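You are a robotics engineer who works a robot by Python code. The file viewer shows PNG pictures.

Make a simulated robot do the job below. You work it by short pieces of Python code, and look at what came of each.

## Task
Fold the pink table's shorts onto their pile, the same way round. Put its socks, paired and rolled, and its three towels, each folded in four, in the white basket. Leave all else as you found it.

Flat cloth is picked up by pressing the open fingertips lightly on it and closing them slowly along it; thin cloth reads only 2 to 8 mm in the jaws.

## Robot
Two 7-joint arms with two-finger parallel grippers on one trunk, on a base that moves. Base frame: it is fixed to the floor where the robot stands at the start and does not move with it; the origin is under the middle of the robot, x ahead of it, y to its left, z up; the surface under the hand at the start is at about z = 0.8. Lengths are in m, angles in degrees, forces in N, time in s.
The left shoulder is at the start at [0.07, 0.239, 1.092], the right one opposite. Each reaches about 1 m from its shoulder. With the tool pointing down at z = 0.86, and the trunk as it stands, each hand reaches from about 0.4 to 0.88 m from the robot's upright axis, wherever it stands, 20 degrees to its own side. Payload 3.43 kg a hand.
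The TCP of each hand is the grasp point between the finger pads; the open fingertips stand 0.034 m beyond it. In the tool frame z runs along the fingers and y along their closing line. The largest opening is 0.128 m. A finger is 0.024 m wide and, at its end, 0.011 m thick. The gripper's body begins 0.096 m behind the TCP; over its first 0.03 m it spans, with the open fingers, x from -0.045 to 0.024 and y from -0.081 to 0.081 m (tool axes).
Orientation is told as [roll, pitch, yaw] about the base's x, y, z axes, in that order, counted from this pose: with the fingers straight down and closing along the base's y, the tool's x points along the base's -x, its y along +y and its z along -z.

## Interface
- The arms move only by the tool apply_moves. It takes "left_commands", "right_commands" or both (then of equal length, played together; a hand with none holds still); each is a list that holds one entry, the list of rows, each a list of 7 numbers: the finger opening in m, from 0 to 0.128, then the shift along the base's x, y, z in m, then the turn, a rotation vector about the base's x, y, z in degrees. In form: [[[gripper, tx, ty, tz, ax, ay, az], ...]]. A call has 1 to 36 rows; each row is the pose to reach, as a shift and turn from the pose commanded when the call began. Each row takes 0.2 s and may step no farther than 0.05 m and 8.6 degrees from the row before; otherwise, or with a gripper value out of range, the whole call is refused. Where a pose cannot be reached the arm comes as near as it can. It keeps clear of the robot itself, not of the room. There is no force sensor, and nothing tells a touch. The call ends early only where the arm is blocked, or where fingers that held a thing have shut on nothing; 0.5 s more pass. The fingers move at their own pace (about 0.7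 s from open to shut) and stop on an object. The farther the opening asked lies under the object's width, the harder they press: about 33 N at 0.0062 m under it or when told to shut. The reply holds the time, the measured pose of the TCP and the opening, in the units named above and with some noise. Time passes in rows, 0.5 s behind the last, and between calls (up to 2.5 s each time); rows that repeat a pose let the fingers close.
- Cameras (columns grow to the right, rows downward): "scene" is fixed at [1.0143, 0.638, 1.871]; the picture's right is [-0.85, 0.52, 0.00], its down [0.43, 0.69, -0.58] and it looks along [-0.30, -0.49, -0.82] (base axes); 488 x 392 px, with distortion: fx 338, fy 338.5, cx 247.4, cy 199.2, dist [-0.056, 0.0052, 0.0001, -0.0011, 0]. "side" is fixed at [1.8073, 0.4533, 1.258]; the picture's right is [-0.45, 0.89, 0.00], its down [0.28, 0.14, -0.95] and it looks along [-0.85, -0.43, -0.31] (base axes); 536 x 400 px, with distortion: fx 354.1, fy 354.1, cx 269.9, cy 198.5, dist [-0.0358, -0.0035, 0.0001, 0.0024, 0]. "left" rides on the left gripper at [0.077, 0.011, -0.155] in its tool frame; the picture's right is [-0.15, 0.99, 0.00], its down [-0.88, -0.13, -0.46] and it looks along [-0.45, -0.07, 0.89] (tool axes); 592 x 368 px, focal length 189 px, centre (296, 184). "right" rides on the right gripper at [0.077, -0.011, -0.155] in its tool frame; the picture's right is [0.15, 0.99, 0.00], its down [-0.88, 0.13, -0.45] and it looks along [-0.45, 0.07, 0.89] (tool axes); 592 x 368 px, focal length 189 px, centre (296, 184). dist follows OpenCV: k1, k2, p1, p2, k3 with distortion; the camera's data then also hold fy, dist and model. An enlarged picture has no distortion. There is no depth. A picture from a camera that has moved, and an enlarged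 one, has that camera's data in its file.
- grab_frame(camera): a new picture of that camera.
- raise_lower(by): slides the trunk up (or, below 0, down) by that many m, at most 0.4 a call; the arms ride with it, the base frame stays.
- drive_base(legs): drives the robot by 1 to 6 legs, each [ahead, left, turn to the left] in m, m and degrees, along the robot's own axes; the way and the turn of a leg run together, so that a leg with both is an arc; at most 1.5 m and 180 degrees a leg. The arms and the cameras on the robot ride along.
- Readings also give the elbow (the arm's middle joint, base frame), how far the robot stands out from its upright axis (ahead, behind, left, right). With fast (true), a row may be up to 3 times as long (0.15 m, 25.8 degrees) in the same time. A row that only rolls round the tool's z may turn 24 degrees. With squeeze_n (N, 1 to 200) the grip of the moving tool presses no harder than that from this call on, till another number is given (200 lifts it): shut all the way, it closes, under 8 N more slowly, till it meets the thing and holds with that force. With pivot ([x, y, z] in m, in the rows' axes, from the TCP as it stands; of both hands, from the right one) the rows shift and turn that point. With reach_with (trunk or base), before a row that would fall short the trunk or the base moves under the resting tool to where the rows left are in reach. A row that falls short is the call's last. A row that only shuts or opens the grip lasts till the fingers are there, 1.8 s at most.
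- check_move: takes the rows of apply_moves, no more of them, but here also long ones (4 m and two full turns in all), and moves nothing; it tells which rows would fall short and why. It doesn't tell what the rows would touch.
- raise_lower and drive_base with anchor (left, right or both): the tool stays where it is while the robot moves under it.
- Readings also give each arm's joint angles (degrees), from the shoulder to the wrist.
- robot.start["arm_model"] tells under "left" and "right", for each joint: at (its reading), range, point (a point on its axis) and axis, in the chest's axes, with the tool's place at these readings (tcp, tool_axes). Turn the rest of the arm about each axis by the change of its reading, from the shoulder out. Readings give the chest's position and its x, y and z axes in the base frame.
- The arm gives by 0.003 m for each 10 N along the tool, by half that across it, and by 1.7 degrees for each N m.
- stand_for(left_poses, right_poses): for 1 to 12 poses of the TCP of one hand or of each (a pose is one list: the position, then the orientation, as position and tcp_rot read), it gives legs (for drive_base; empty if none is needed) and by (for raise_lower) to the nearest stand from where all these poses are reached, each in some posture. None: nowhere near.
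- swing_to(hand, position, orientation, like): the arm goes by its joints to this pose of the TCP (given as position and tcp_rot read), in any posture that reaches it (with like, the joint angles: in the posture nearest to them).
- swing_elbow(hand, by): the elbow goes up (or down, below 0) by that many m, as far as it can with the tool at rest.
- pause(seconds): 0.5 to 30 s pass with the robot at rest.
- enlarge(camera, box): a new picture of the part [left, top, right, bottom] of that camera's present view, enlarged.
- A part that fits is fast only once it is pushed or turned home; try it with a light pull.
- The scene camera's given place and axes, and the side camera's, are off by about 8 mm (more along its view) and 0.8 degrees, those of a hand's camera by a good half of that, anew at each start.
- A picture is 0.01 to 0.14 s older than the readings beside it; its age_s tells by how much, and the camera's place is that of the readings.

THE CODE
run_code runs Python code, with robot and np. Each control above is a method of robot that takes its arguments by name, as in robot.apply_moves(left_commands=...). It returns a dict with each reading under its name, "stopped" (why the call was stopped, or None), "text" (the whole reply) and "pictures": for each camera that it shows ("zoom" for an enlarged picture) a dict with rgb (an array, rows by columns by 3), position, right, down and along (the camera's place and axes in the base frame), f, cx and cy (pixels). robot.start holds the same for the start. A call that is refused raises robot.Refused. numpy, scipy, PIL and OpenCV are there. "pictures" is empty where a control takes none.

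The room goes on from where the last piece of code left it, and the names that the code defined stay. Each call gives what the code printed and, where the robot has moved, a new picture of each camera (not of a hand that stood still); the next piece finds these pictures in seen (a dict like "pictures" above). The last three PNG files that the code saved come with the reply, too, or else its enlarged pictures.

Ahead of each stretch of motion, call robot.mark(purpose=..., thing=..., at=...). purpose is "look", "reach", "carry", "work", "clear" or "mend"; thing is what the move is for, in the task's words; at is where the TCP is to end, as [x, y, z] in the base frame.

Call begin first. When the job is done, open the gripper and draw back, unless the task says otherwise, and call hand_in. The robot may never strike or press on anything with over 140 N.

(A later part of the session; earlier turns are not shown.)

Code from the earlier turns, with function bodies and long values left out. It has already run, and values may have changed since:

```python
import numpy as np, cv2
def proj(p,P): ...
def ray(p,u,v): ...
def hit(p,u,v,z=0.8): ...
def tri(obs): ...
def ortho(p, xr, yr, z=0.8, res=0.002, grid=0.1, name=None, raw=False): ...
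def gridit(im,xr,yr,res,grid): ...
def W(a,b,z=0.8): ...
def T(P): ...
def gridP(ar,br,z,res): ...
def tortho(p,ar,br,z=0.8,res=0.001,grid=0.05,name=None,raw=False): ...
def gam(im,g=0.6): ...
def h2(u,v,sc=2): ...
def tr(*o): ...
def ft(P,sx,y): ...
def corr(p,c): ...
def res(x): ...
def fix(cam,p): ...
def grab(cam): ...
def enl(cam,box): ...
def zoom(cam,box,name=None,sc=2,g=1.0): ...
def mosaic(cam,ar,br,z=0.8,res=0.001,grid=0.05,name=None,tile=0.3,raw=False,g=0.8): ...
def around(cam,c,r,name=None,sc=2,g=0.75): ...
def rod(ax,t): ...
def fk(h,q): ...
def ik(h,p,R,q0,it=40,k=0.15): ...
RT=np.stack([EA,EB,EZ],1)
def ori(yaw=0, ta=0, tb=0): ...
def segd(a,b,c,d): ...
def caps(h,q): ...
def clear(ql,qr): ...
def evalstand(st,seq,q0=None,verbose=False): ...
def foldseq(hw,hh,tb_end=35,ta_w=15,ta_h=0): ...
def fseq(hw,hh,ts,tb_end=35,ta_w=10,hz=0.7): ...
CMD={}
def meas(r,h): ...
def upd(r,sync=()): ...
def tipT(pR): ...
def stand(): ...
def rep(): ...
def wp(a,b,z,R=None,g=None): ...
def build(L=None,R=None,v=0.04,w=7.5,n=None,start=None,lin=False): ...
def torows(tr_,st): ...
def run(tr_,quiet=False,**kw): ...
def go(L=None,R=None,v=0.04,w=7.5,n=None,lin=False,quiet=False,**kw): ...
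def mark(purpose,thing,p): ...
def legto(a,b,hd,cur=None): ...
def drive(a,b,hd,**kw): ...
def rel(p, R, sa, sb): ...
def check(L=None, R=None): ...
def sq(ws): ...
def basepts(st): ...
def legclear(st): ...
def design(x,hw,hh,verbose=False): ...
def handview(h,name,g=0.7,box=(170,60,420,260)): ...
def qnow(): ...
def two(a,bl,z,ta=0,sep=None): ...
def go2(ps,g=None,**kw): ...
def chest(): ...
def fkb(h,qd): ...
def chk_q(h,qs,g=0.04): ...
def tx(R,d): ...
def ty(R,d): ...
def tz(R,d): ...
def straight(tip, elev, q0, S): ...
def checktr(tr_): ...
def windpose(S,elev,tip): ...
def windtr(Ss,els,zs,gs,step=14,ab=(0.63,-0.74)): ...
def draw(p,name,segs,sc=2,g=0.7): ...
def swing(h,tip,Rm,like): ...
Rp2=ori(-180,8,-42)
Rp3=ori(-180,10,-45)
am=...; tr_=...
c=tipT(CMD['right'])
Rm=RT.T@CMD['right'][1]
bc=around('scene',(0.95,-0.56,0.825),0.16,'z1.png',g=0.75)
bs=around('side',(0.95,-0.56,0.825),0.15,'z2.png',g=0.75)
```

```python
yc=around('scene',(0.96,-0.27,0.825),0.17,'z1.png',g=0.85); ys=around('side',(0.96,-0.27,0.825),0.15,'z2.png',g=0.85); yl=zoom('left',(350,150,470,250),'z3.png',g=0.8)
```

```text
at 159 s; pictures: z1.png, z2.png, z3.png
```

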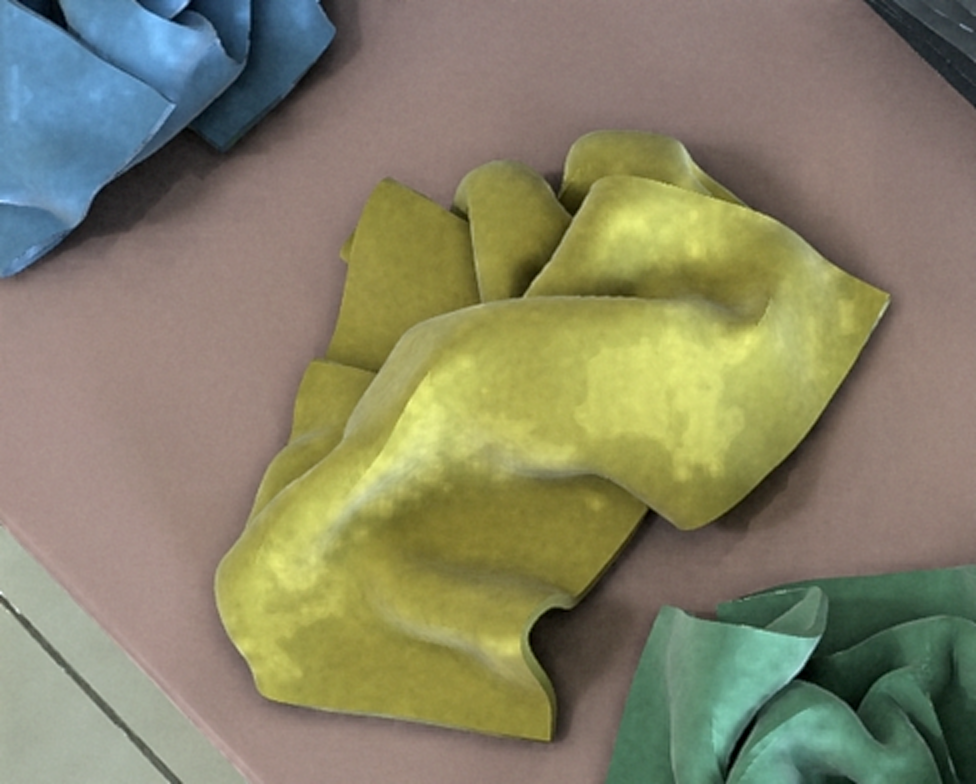

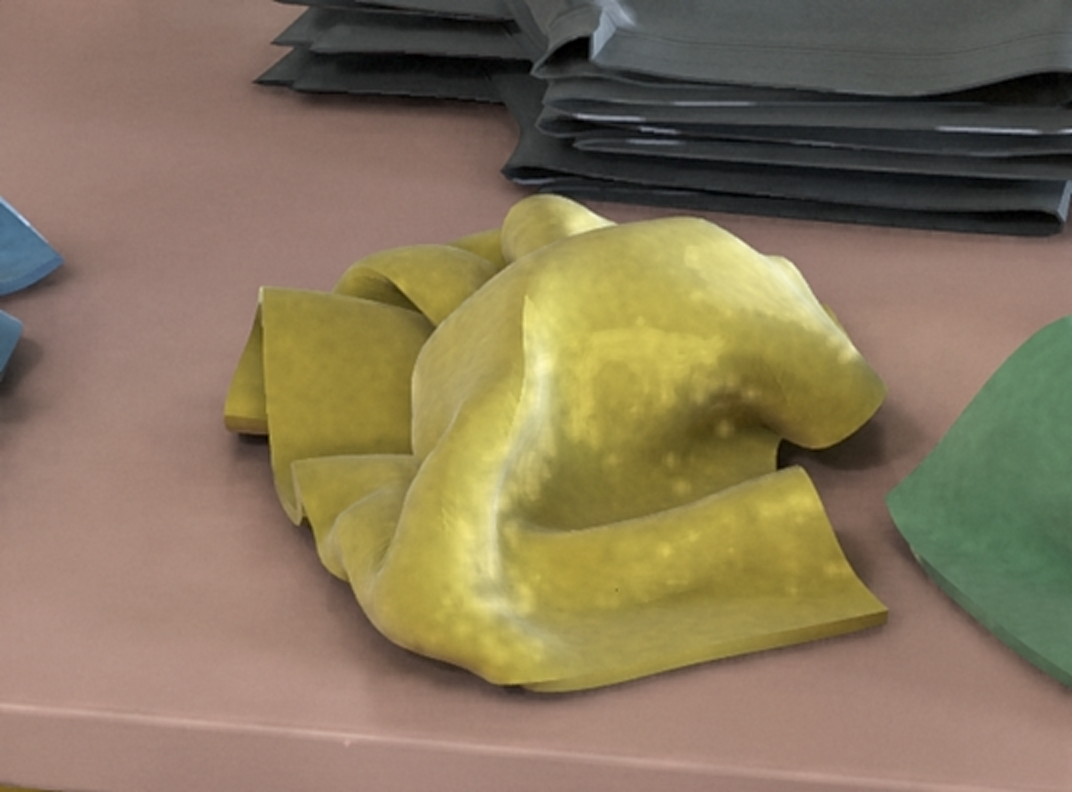

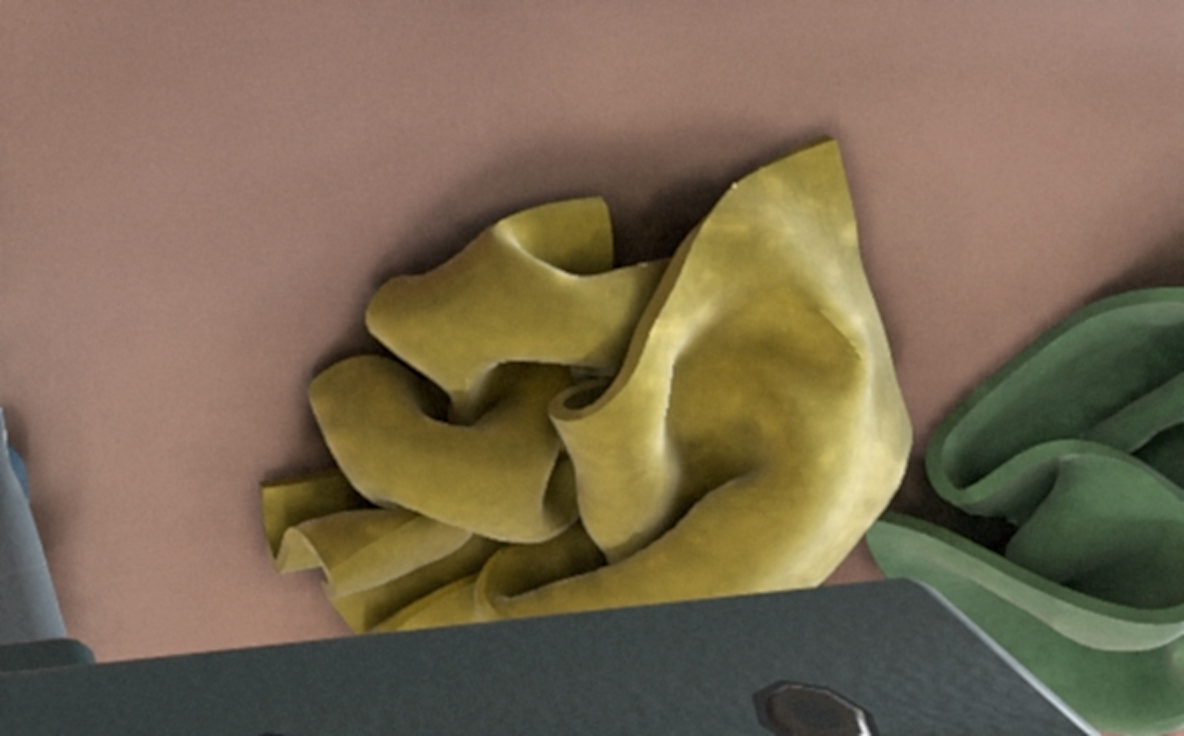

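```python
gc=around('scene',(0.96,-0.05,0.825),0.17,'z1.png',g=0.75); gs=around('side',(0.96,-0.05,0.825),0.16,'z2.png',g=0.75); gl=zoom('left',(440,150,592,255),'z3.png',g=0.7)
```

```text
at 159 s; pictures: z1.png, z2.png, z3.png
```

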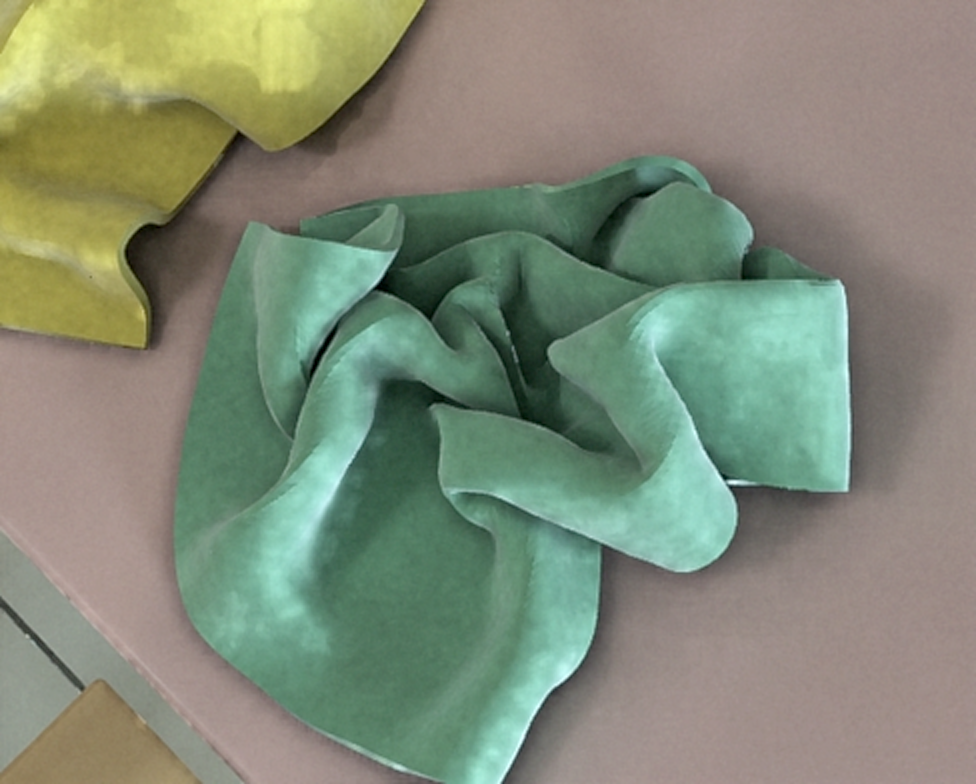

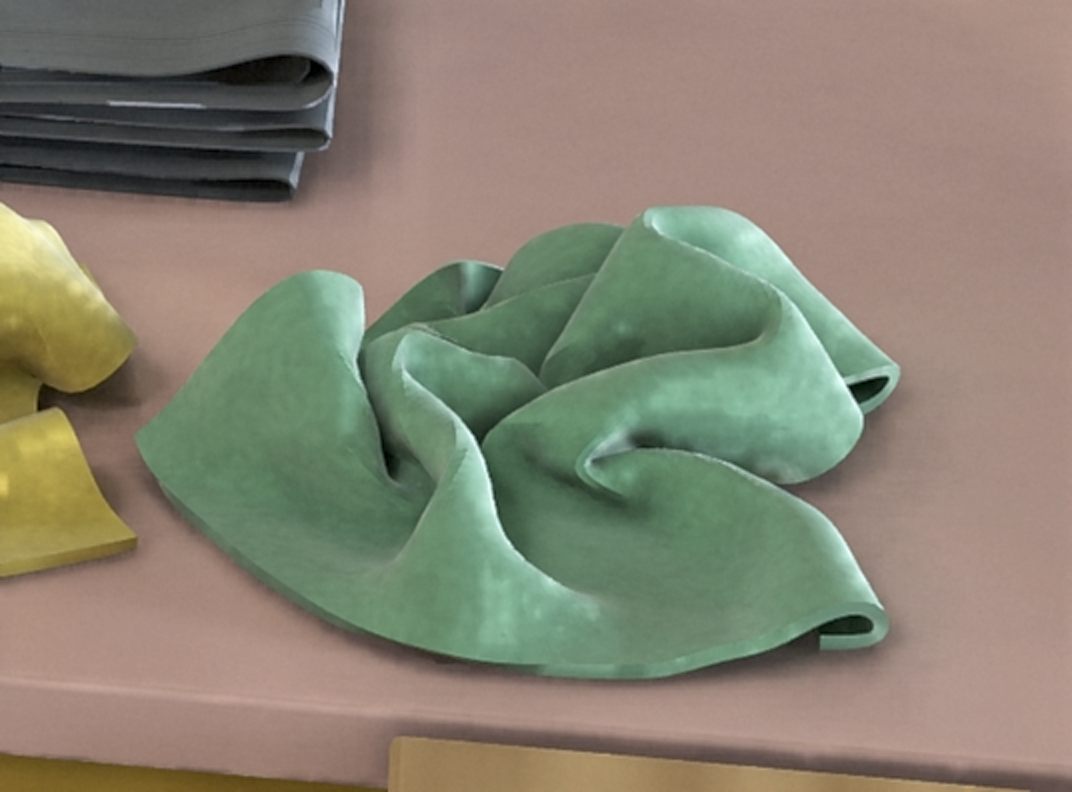

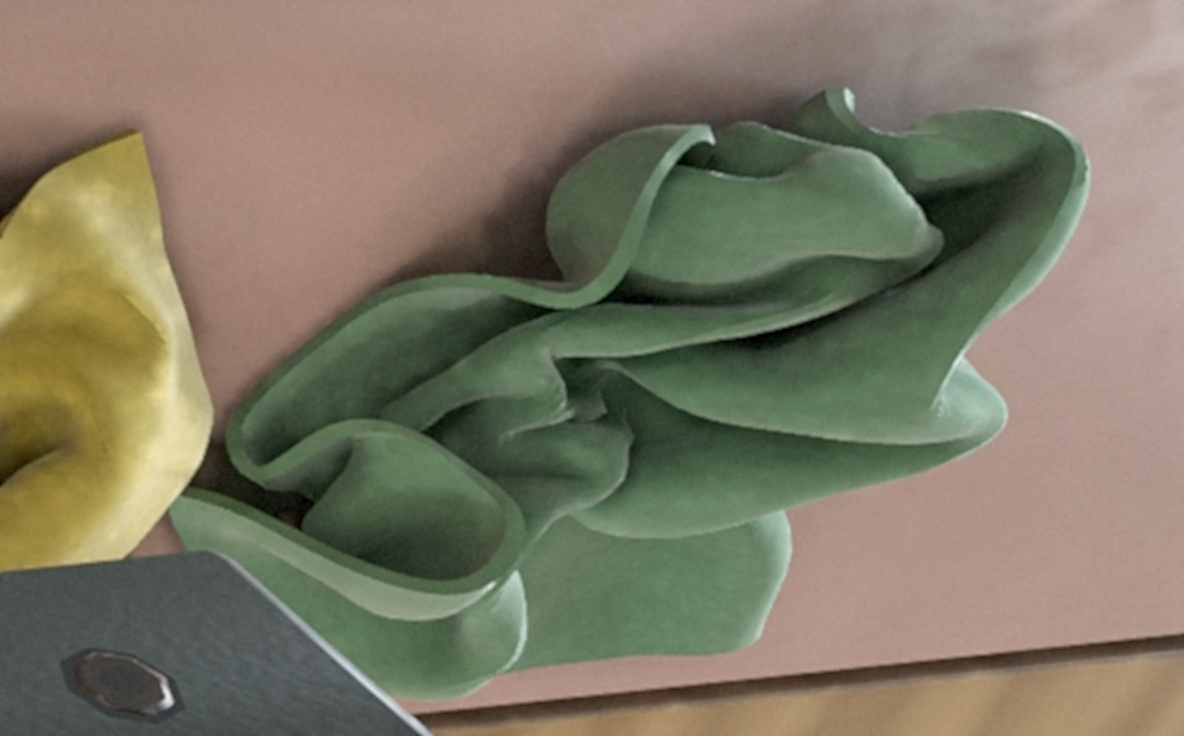

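```python
print('B1',tr((bc,*h2(649,604)),(bs,*h2(916,382))))
print('B2',tr((bc,*h2(398,149)),(bs,*h2(227,338))))
print('fold',tr((bc,*h2(313,230)),(bs,*h2(177,386))))
print('B3',tr((bc,*h2(708,659)),(bs,*h2(941,512))))
print('B4',tr((bc,*h2(955,427)),(bs,*h2(1034,338))))
print('B3 bend',tr((bc,*h2(838,518)),(bs,*h2(991,403))))
print('ridge',tr((bc,*h2(440,460)),(bs,*h2(640,320))))
print('Y1',tr((yc,*h2(551,740)),(ys,*h2(887,613))))
print('Y2',tr((yc,*h2(889,295)),(yl,*h2(835,137))))
print('G1',tr((gc,*h2(249,221)),(gs,*h2(136,439)),(gl,*h2(185,490))))
zz=around('scene',(0.92,-0.66,0.82),0.07,'z1.png',g=0.7); zy=around('side',(0.92,-0.66,0.82),0.07,'z2.png',g=0.7)
```

```text
B1 (array([ 0.9686, -0.4405,  0.8456]), array([1.1, 1.3]))
B2 (array([ 0.908 , -0.6834,  0.8171]), array([0.9, 0.9]))
fold (array([ 0.9492, -0.6744,  0.819 ]), array([1.1, 1.3]))
B3 (array([ 0.961 , -0.4391,  0.8035]), array([0.3, 0.4]))
B4 (array([ 0.8499, -0.4488,  0.8087]), array([0.8, 0.9]))
B3 bend (array([ 0.8999, -0.4462,  0.8098]), array([1.1, 1.2]))
ridge (array([ 0.9843, -0.5144,  0.8673]), array([4.2, 4.7]))
Y1 (array([ 1.0294, -0.1651,  0.8043]), array([0.3, 0.4]))
Y2 (array([ 0.8363, -0.2045,  0.8058]), array([1.6, 2.2]))
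G1 (array([ 0.9738, -0.1704,  0.811 ]), array([1.5, 3.4, 3.8]))
at 159 s; pictures: z1.png, z2.png
```

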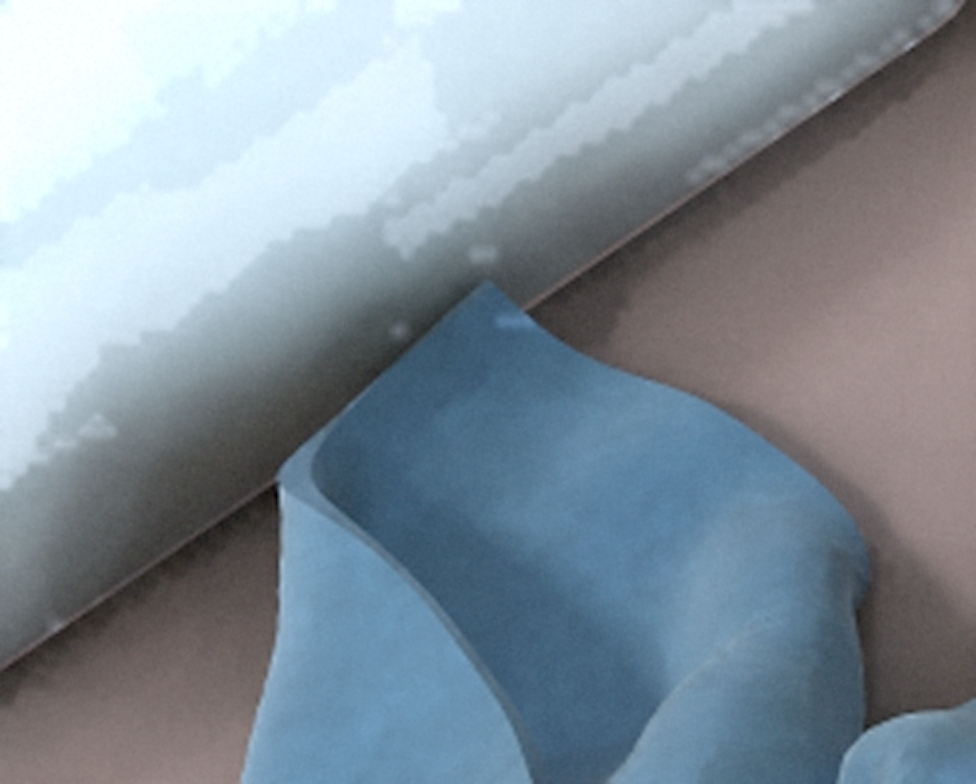

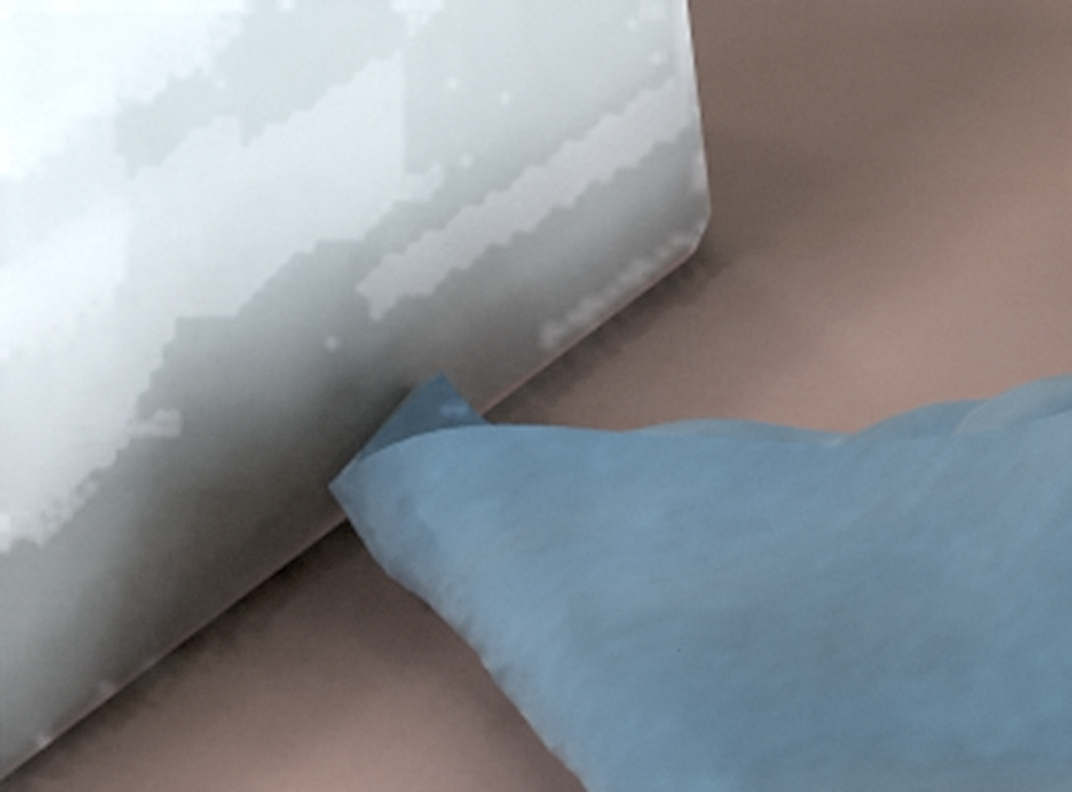

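```python
tr_=build(L=[wp(0.80,-0.475,0.95,ori(45),0.04),wp(0.84,-0.465,0.895,ori(80),0.045)],R=[wp(0.90,-0.76,0.965,ori(-120),0.04),wp(0.912,-0.668,0.93,ori(-90,4),0.045)],w=8.3)
txt=checktr(tr_);print(txt)
if 'every row' in txt:
    mark('reach','blue towel',(0.912,-0.668,0.93))
    run(tr_)
    bl=zoom('left',(170,40,430,220),'z1.png',g=0.75); br=zoom('right',(170,20,430,200),'z2.png',g=0.75)
```

```text
every row is in reach
left tip [ 0.8413 -0.465   0.8951] cmd [ 0.84  -0.465  0.895] w 0.0435 dir [-0.  0. -1.] q [112, 34, -116, 83, -70, 80, -57]
right tip [ 0.9126 -0.6674  0.9299] cmd [ 0.912 -0.668  0.93 ] w 0.0438 dir [ 0.07  0.   -1.  ] q [102, -4, -97, 44, -79, 90, -43]
t 162.5 stand [ 0.15  -0.716  0.1  ] chest z 1.0931 stopped None
at 162 s; pictures: scene, right, left, side, z1.png, z2.png
```

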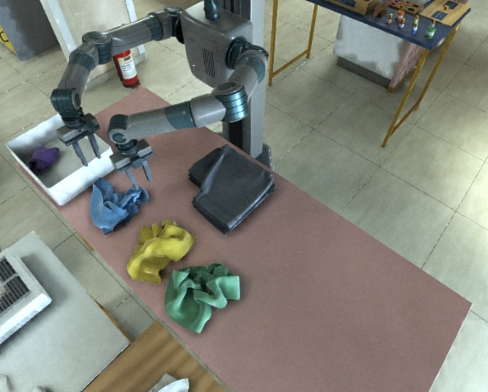

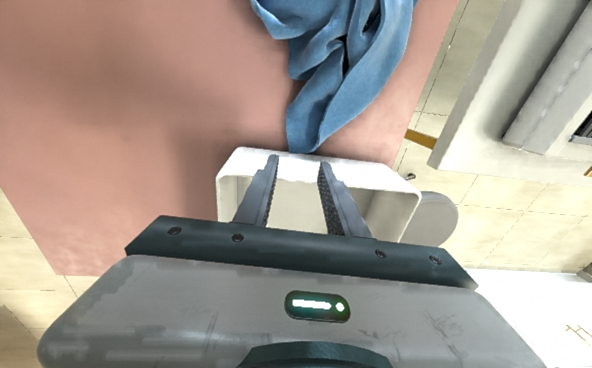

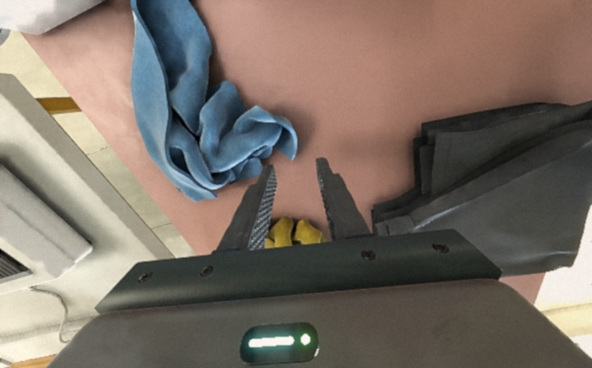

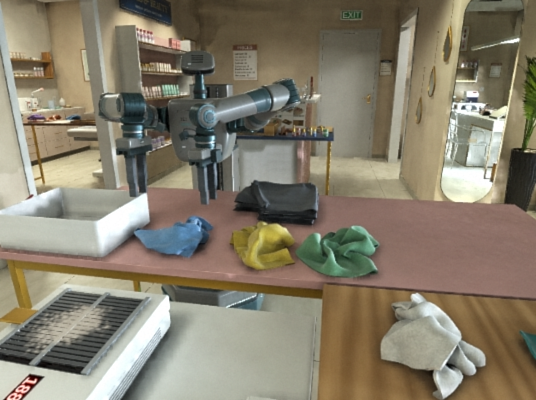

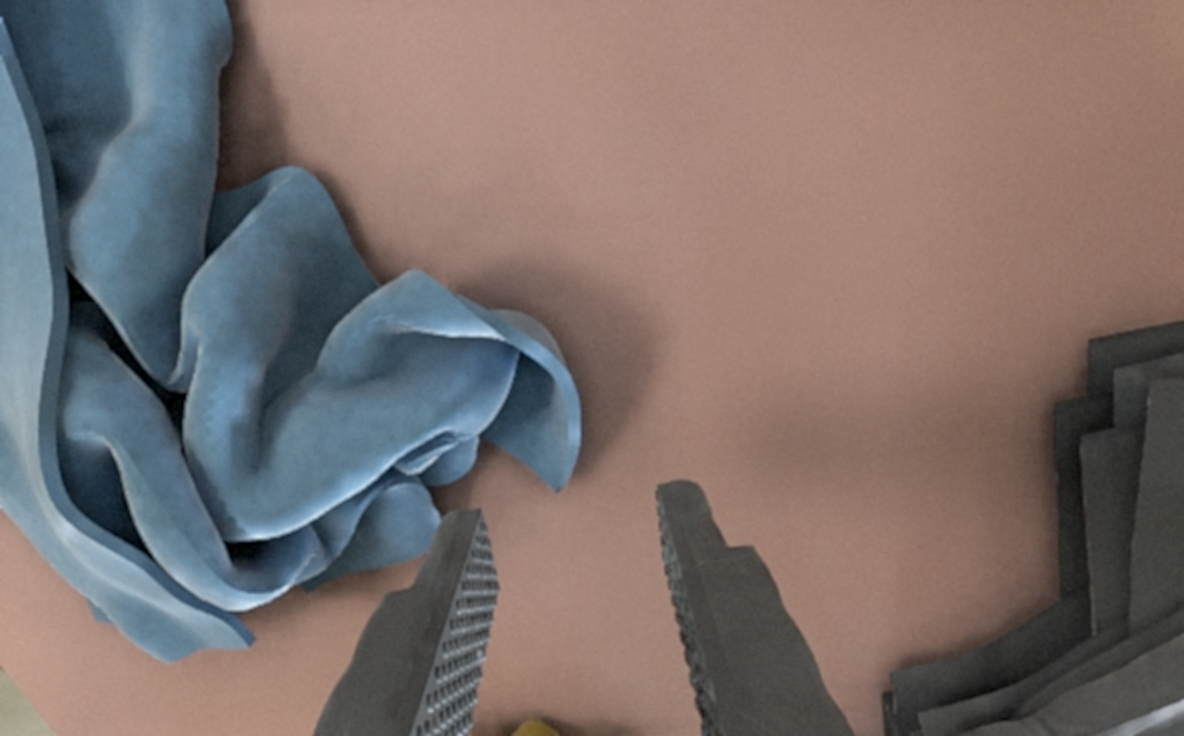

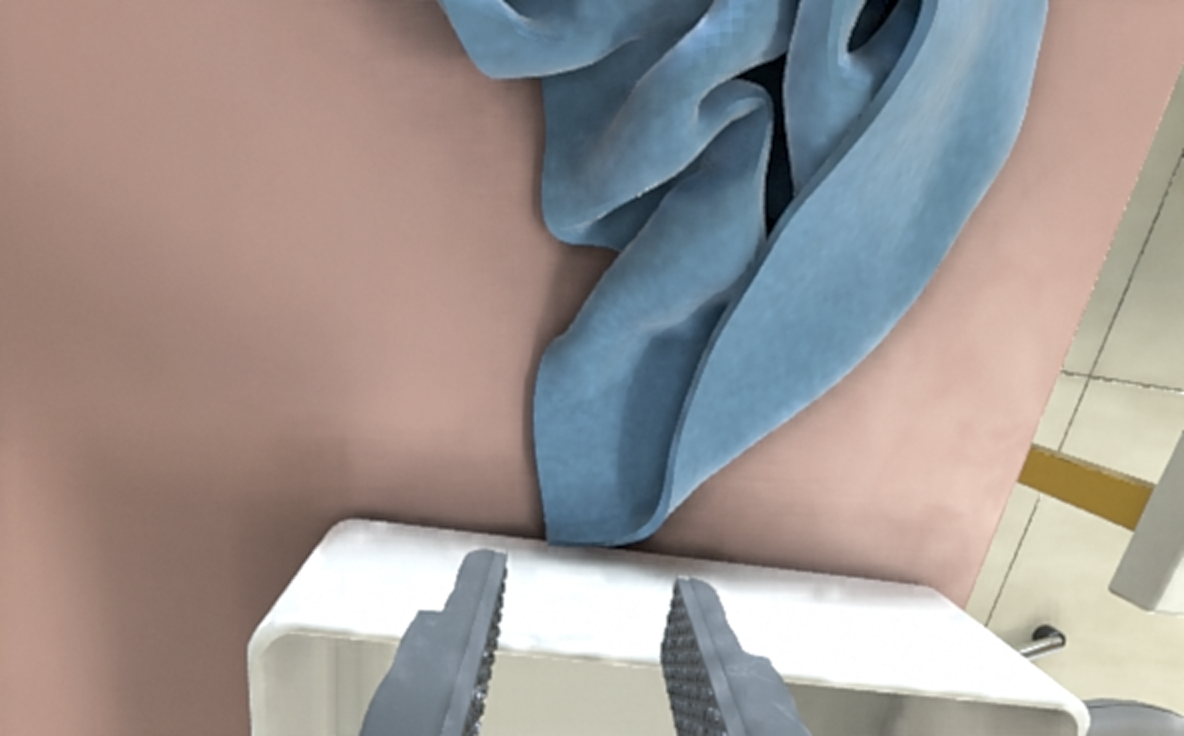

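```python
def tri_poly(p1,uv,p2,poly):
    poly=np.array(poly,float); best=None
    for a,b in zip(poly[:-1],poly[1:]):
        for t in np.linspace(0,1,25):
            X,e=tri([(p1,*h2(*uv)),(p2,*h2(*(a+(b-a)*t)))])
            if best is None or sum(e)<best[0]: best=(sum(e),X)
    return np.round(T(best[1]),4),round(best[0],1)
rimS=[(1034,338),(1010,312),(985,285),(940,246),(900,226),(860,216),(820,213),(780,220)]
for uv in((560,490),(575,455),(579,415),(568,375),(540,345)): print('rim',tri_poly(bl,uv,bs,rimS))
for uv in((520,462),(482,436)): print('low edge',tri_poly(bl,uv,bs,[(1034,342),(1000,362),(950,377)]))
print('inner bulge',tri_poly(bl,(517,352),bc,[(853,310),(850,345),(830,370)]))
for uv in((548,543),(540,480),(535,410),(545,350)): print('B2 edge',tri_poly(br,uv,bc,[(398,149),(430,175),(480,196),(520,220),(550,250),(556,280)]))
for uv in((640,535),(668,480),(682,400)): print('upper flap',tri_poly(br,uv,bc,[(313,230),(345,252),(385,295),(415,345),(438,400)]))
print('rim outer',T(hit(br,*h2(700,668),0.91)),T(hit(br,*h2(700,555),0.80)))
```

```text
rim (array([ 0.8508, -0.4501,  0.8107]), 0.1)
rim (array([ 0.8408, -0.4626,  0.8163]), 0.1)
rim (array([ 0.8342, -0.4779,  0.8258]), 0.2)
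rim (array([ 0.8329, -0.4932,  0.8344]), 0.2)
rim (array([ 0.8377, -0.5055,  0.8402]), 0.3)
low edge (array([ 0.8622, -0.4628,  0.8032]), 0.1)
low edge (array([ 0.8707, -0.4729,  0.8024]), 11.3)
inner bulge (array([ 0.8474, -0.5027,  0.8195]), 0.1)
B2 edge (array([ 0.908 , -0.6885,  0.8132]), 2.8)
B2 edge (array([ 0.9026, -0.6647,  0.8087]), 0.3)
B2 edge (array([ 0.8971, -0.6377,  0.8095]), 0.2)
B2 edge (array([ 0.8979, -0.6154,  0.8148]), 0.1)
upper flap (array([ 0.9472, -0.6819,  0.8092]), 0.1)
upper flap (array([ 0.9499, -0.6532,  0.8294]), 0.3)
upper flap (array([ 0.9501, -0.6243,  0.8246]), 0.1)
rim outer [ 0.95412148 -0.6919733   0.91      ] [ 0.97729231 -0.690254    0.8       ]
at 162 s; pictures: none, as the robot has not moved
```

```python
mark('reach','blue towel',(0.913,-0.672,0.8))
go(L=[wp(0.846,-0.466,0.845,ori(60,3),0.036),wp(0.847,-0.4665,0.8015)],R=[wp(0.912,-0.671,0.85,g=0.036),wp(0.913,-0.672,0.8015)],v=[0.03,0.014],quiet=True)
mark('work','blue towel',(0.925,-0.672,0.8))
go(L=[wp(0.847+0.012,-0.4665-0.007,0.8015,g=0),None],R=[wp(0.926,-0.672,0.8015,g=0),None],n=[5,1],lin=True)
handview('left','z1.png',box=(190,70,410,220),g=0.75);handview('right','z2.png',box=(190,70,410,220),g=0.75)
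```

```text
left tip [ 0.859  -0.4733  0.8034] cmd [ 0.859  -0.4735  0.8015] w 0.0027 dir [ 0.05  0.   -1.  ] q [104, 33, -117, 82, -78, 71, -74]
right tip [ 0.9257 -0.6716  0.8035] cmd [ 0.926  -0.672   0.8015] w 0.0058 dir [ 0.07  0.   -1.  ] q [92, -5, -100, 41, -84, 82, -44]
t 165.9 stand [ 0.149 -0.716  0.1  ] chest z 1.0926 stopped None
at 166 s; pictures: scene, right, left, side, z1.png, z2.png
```

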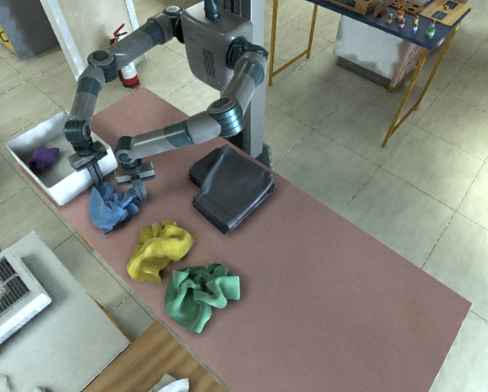

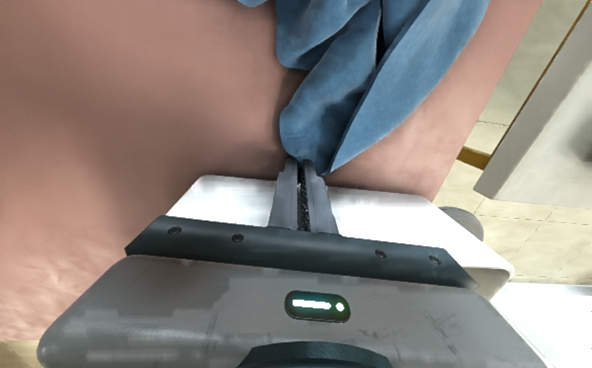

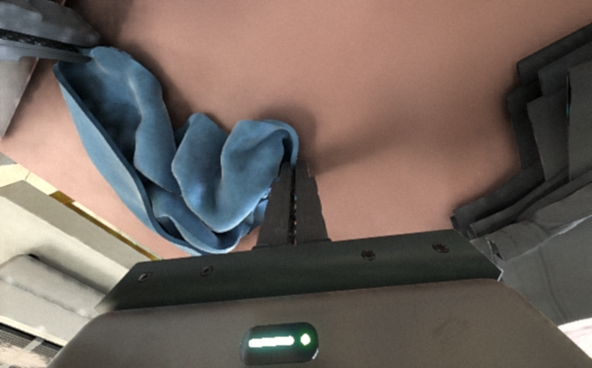

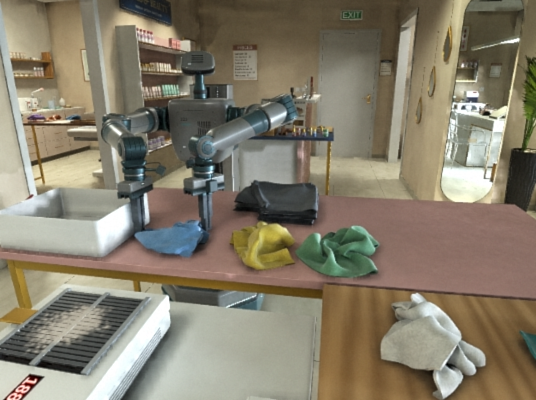

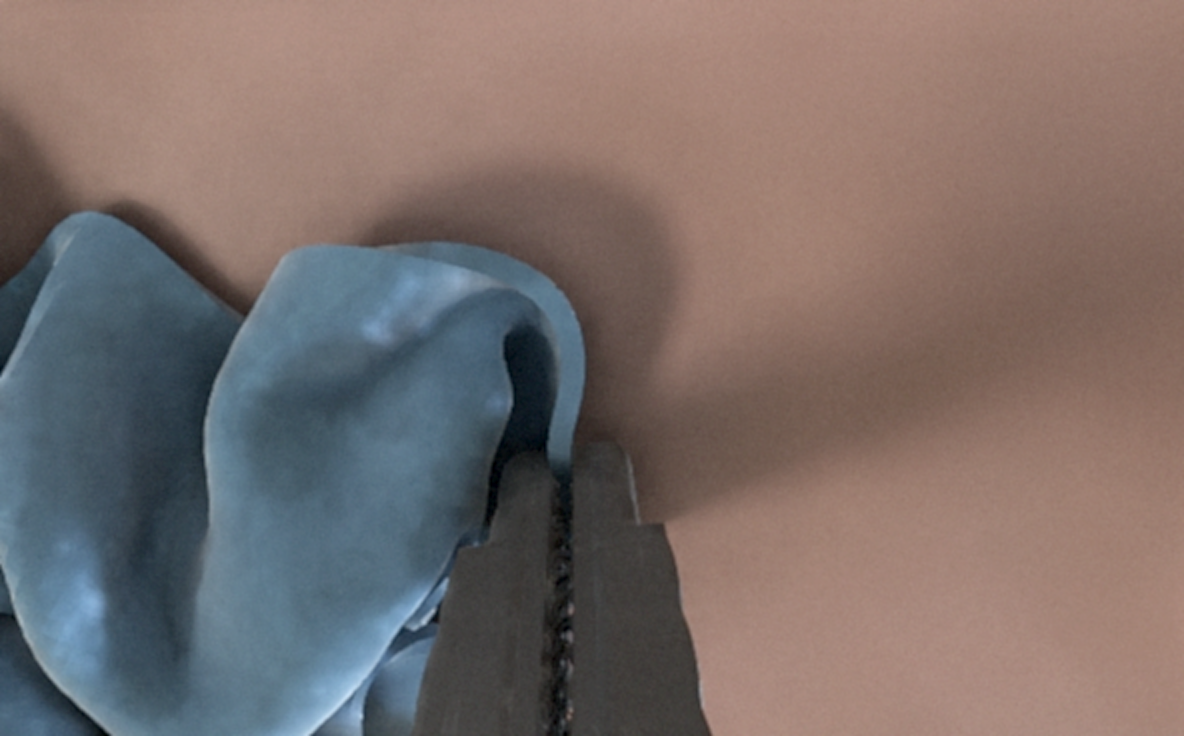

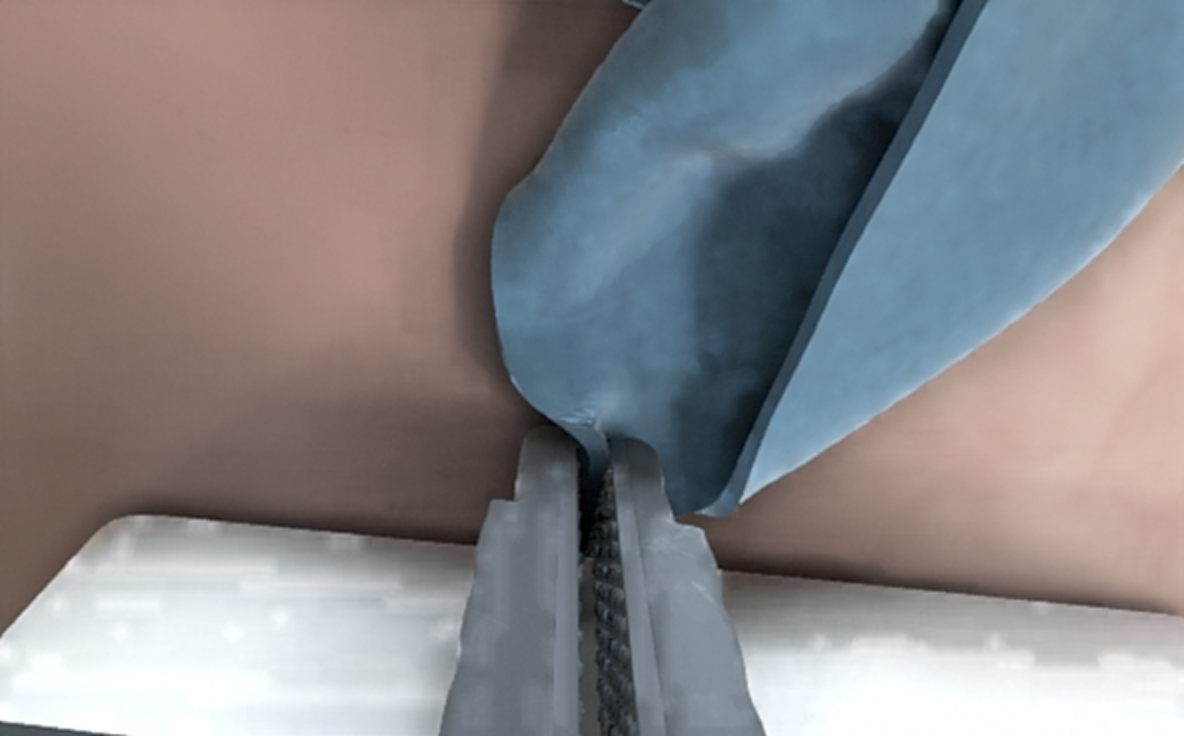

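```python
mark('carry','blue towel',(0.82,-0.76,1.1))
go(L=[wp(0.855,-0.46,0.9,ori(70,6)),wp(0.83,-0.44,1.0,ori(82,10)),wp(0.80,-0.43,1.11,ori(90,15))],R=[wp(0.915,-0.665,0.9,ori(-90,7)),wp(0.87,-0.69,1.0,ori(-90,10)),wp(0.80,-0.76,1.11,ori(-90,15))],v=0.033)
around('side',(0.82,-0.59,0.97),0.33,'z3.png',g=0.75);around('scene',(0.82,-0.59,0.97),0.3,'z2.png',g=0.75)
```

```text
left tip [ 0.8016 -0.4296  1.1096] cmd [ 0.8  -0.43  1.11] w 0.0026 dir [ 0.26  0.   -0.97] q [133, 42, -112, 92, -70, 87, -44]
right tip [ 0.7997 -0.7596  1.1094] cmd [ 0.8  -0.76  1.11] w 0.0026 dir [ 0.25  0.   -0.97] q [120, 18, -92, 85, -76, 94, -23]
t 169.4 stand [ 0.15  -0.716  0.1  ] chest z 1.0932 stopped None
at 170 s; pictures: scene, right, left, side, z3.png, z2.png
```

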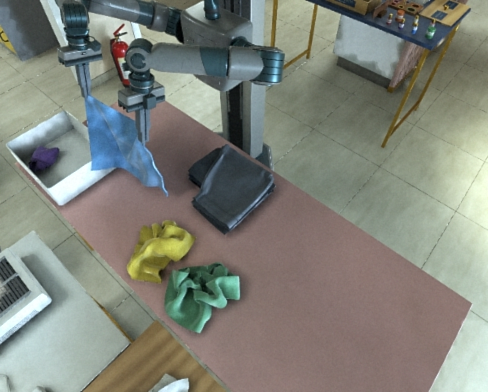

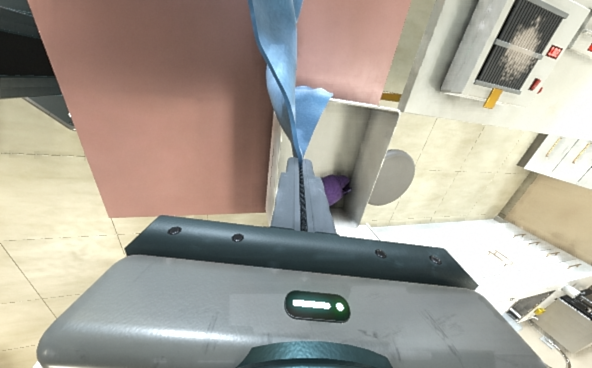

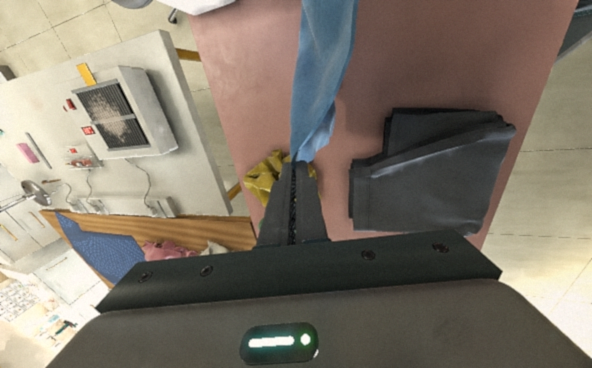

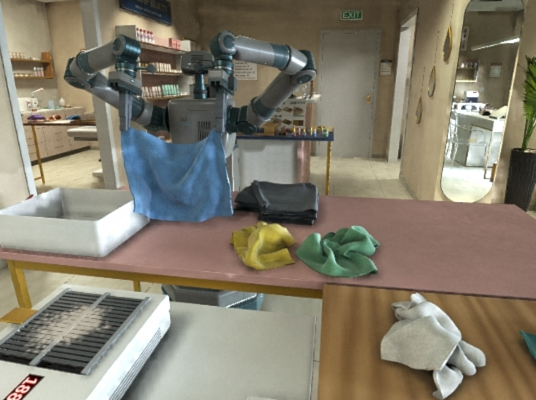

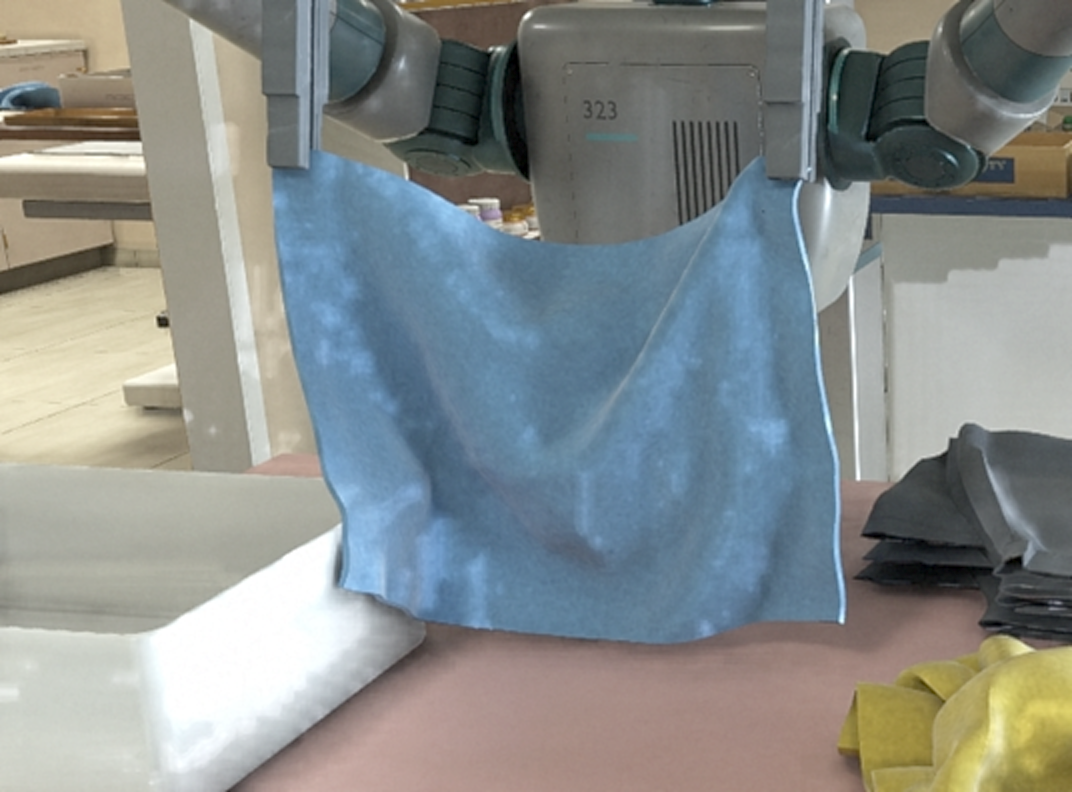

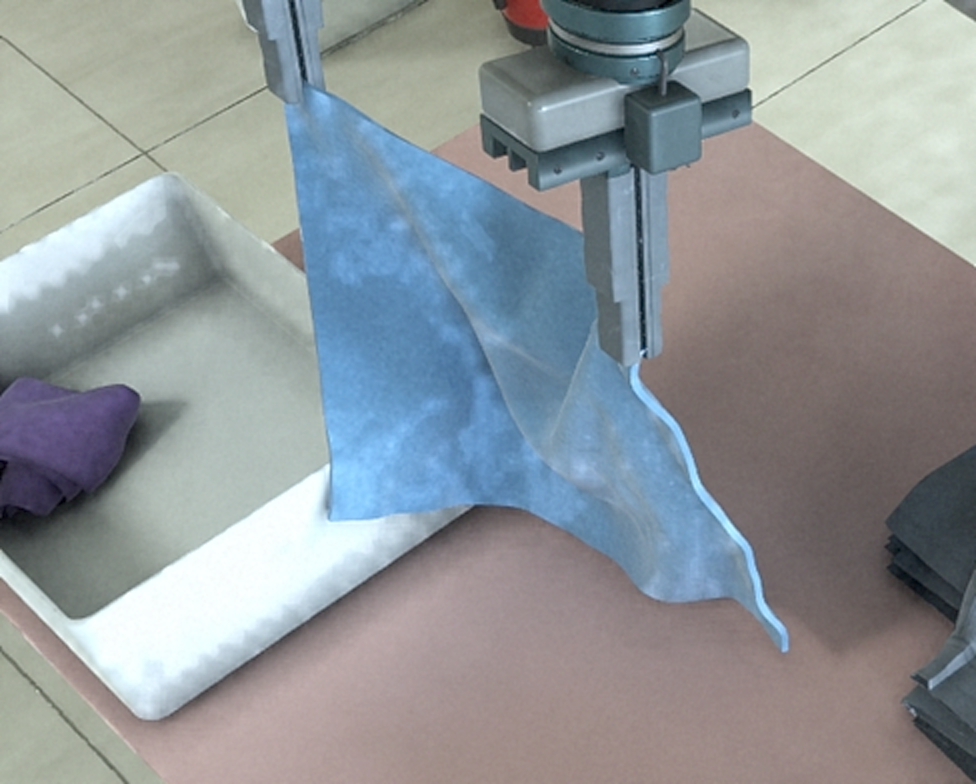

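```python
SEP=0.348
mark('carry','blue towel',(0.56,-0.894,1.12))
go2([two(0.755,-0.45,1.135,12,0.34),two(0.72,-0.546,1.125,8)],v=0.03,quiet=True)
drive(-0.04,-0.72,0)
ts=around('side',(0.53,-0.72,0.98),0.3,'z3.png',g=0.75);tc=around('scene',(0.53,-0.72,0.98),0.28,'z2.png',g=0.75)
```

```text
left tip [ 0.5346 -0.5524  1.1245] cmd [ 0.5346 -0.5524  1.1245] w 0.0026 dir [ 0.14  0.   -0.99] q [136, 33, -109, 98, -59, 89, -30]
right tip [ 0.5318 -0.9003  1.1241] cmd [ 0.5318 -0.9003  1.1241] w 0.0026 dir [ 0.14 -0.   -0.99] q [124, 36, -90, 99, -67, 101, -25]
t 174.4 stand [-0.038 -0.718 -0.5  ] chest z 1.0919 stopped None
at 175 s; pictures: scene, right, left, side, z3.png, z2.png
```

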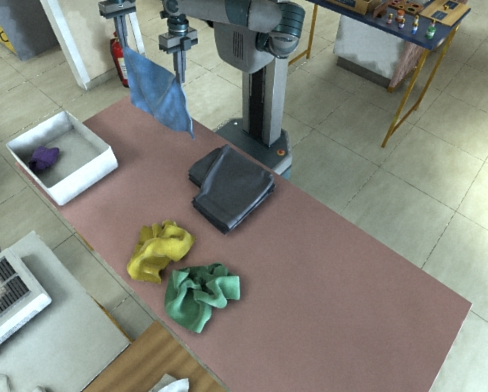

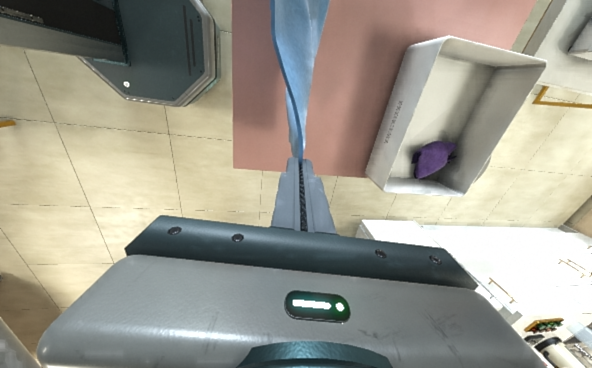

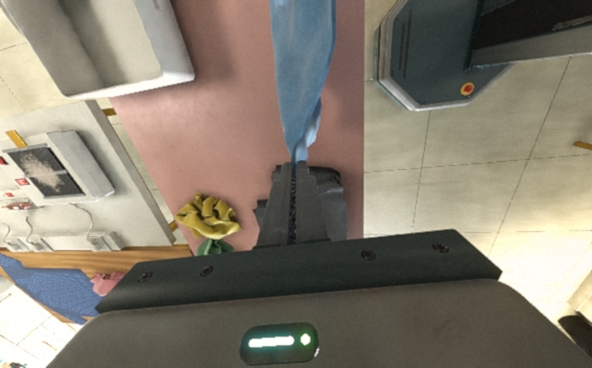

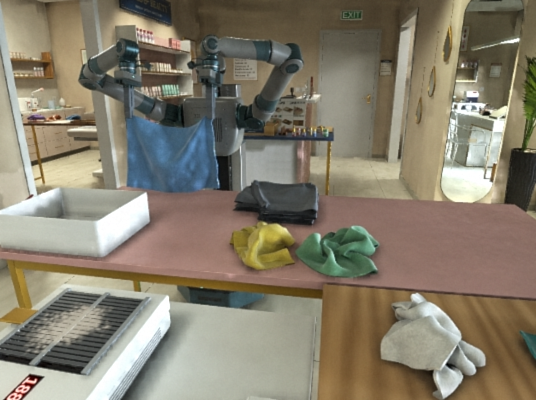

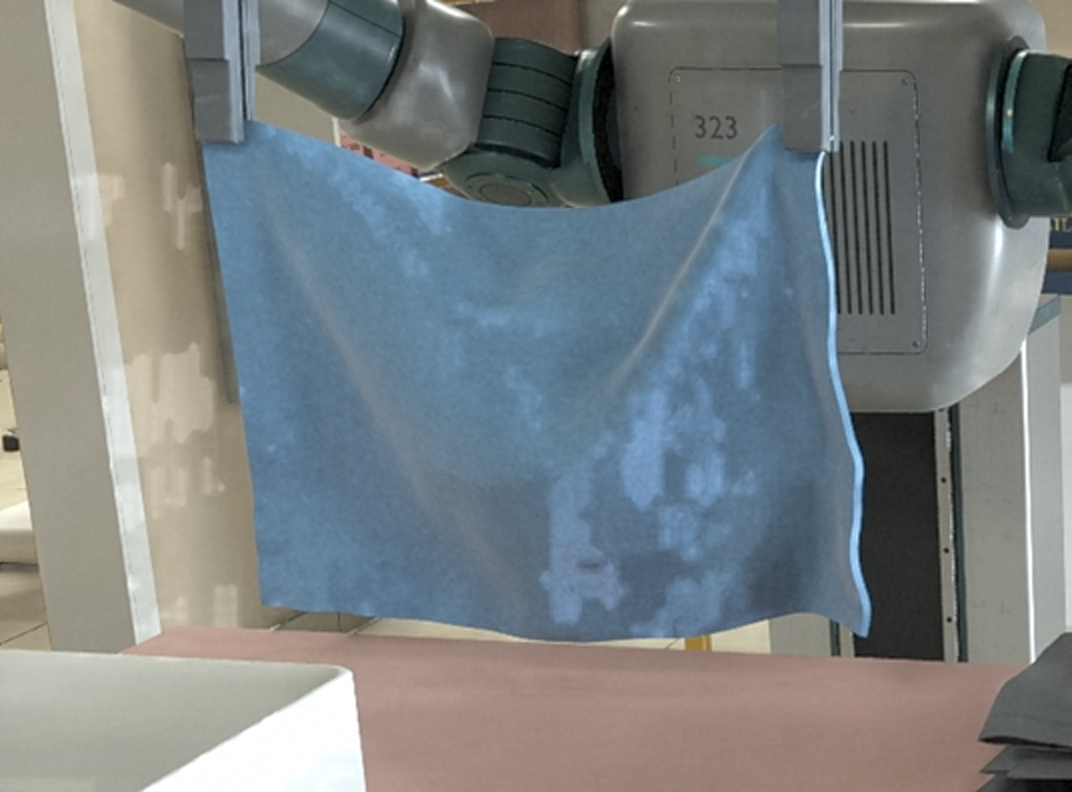

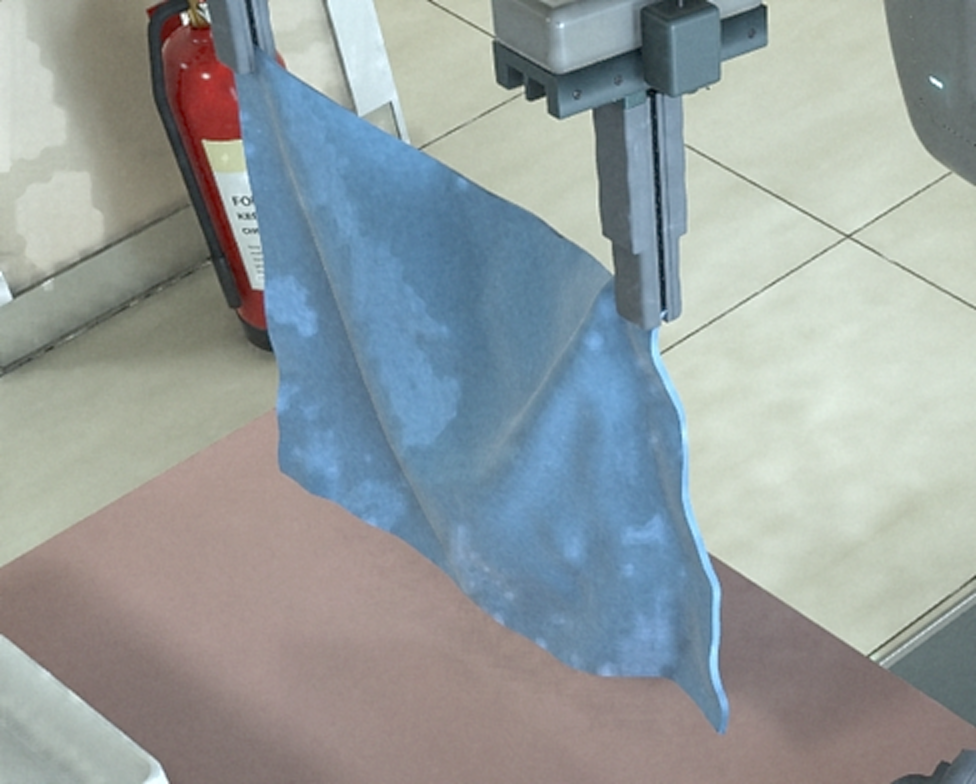

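```python
topS=[(250,121),(300,135),(350,154),(400,174),(450,192),(500,205),(550,209),(600,206),(650,196),(700,177),(745,152),(775,127)]
topC=[(270,58),(310,87),(360,118),(420,148),(480,182),(535,213),(580,247),(612,274)]
P=np.array([tri_poly(tc,uv,ts,topS)[0] for uv in topC]); print(np.round(P,3)); 
tL,tR=tipT(CMD['left']),tipT(CMD['right'])
pp=np.r_[[tR+[0,0.012,0.012]],P[1:],[tL+[0,-0.012,0.015]]]; print('top edge',np.linalg.norm(np.diff(pp,axis=0),axis=1).sum()+0.024)
print('bl',tr((ts,*h2(865,636)),(tc,*h2(723,734))),'br',tr((ts,*h2(262,605)),(tc,*h2(280,470))))
```

```text
[[ 0.528 -0.876  1.134]
 [ 0.523 -0.849  1.125]
 [ 0.513 -0.822  1.112]
 [ 0.497 -0.794  1.098]
 [ 0.485 -0.759  1.086]
 [ 0.482 -0.714  1.085]
 [ 0.495 -0.658  1.095]
 [ 0.522 -0.594  1.121]]
top edge 0.3863381543612294
bl (array([ 0.5557, -0.5252,  0.8564]), array([1.7, 1.6])) br (array([ 0.6008, -0.8765,  0.8787]), array([8.8, 8.2]))
at 175 s; pictures: none, as the robot has not moved
```

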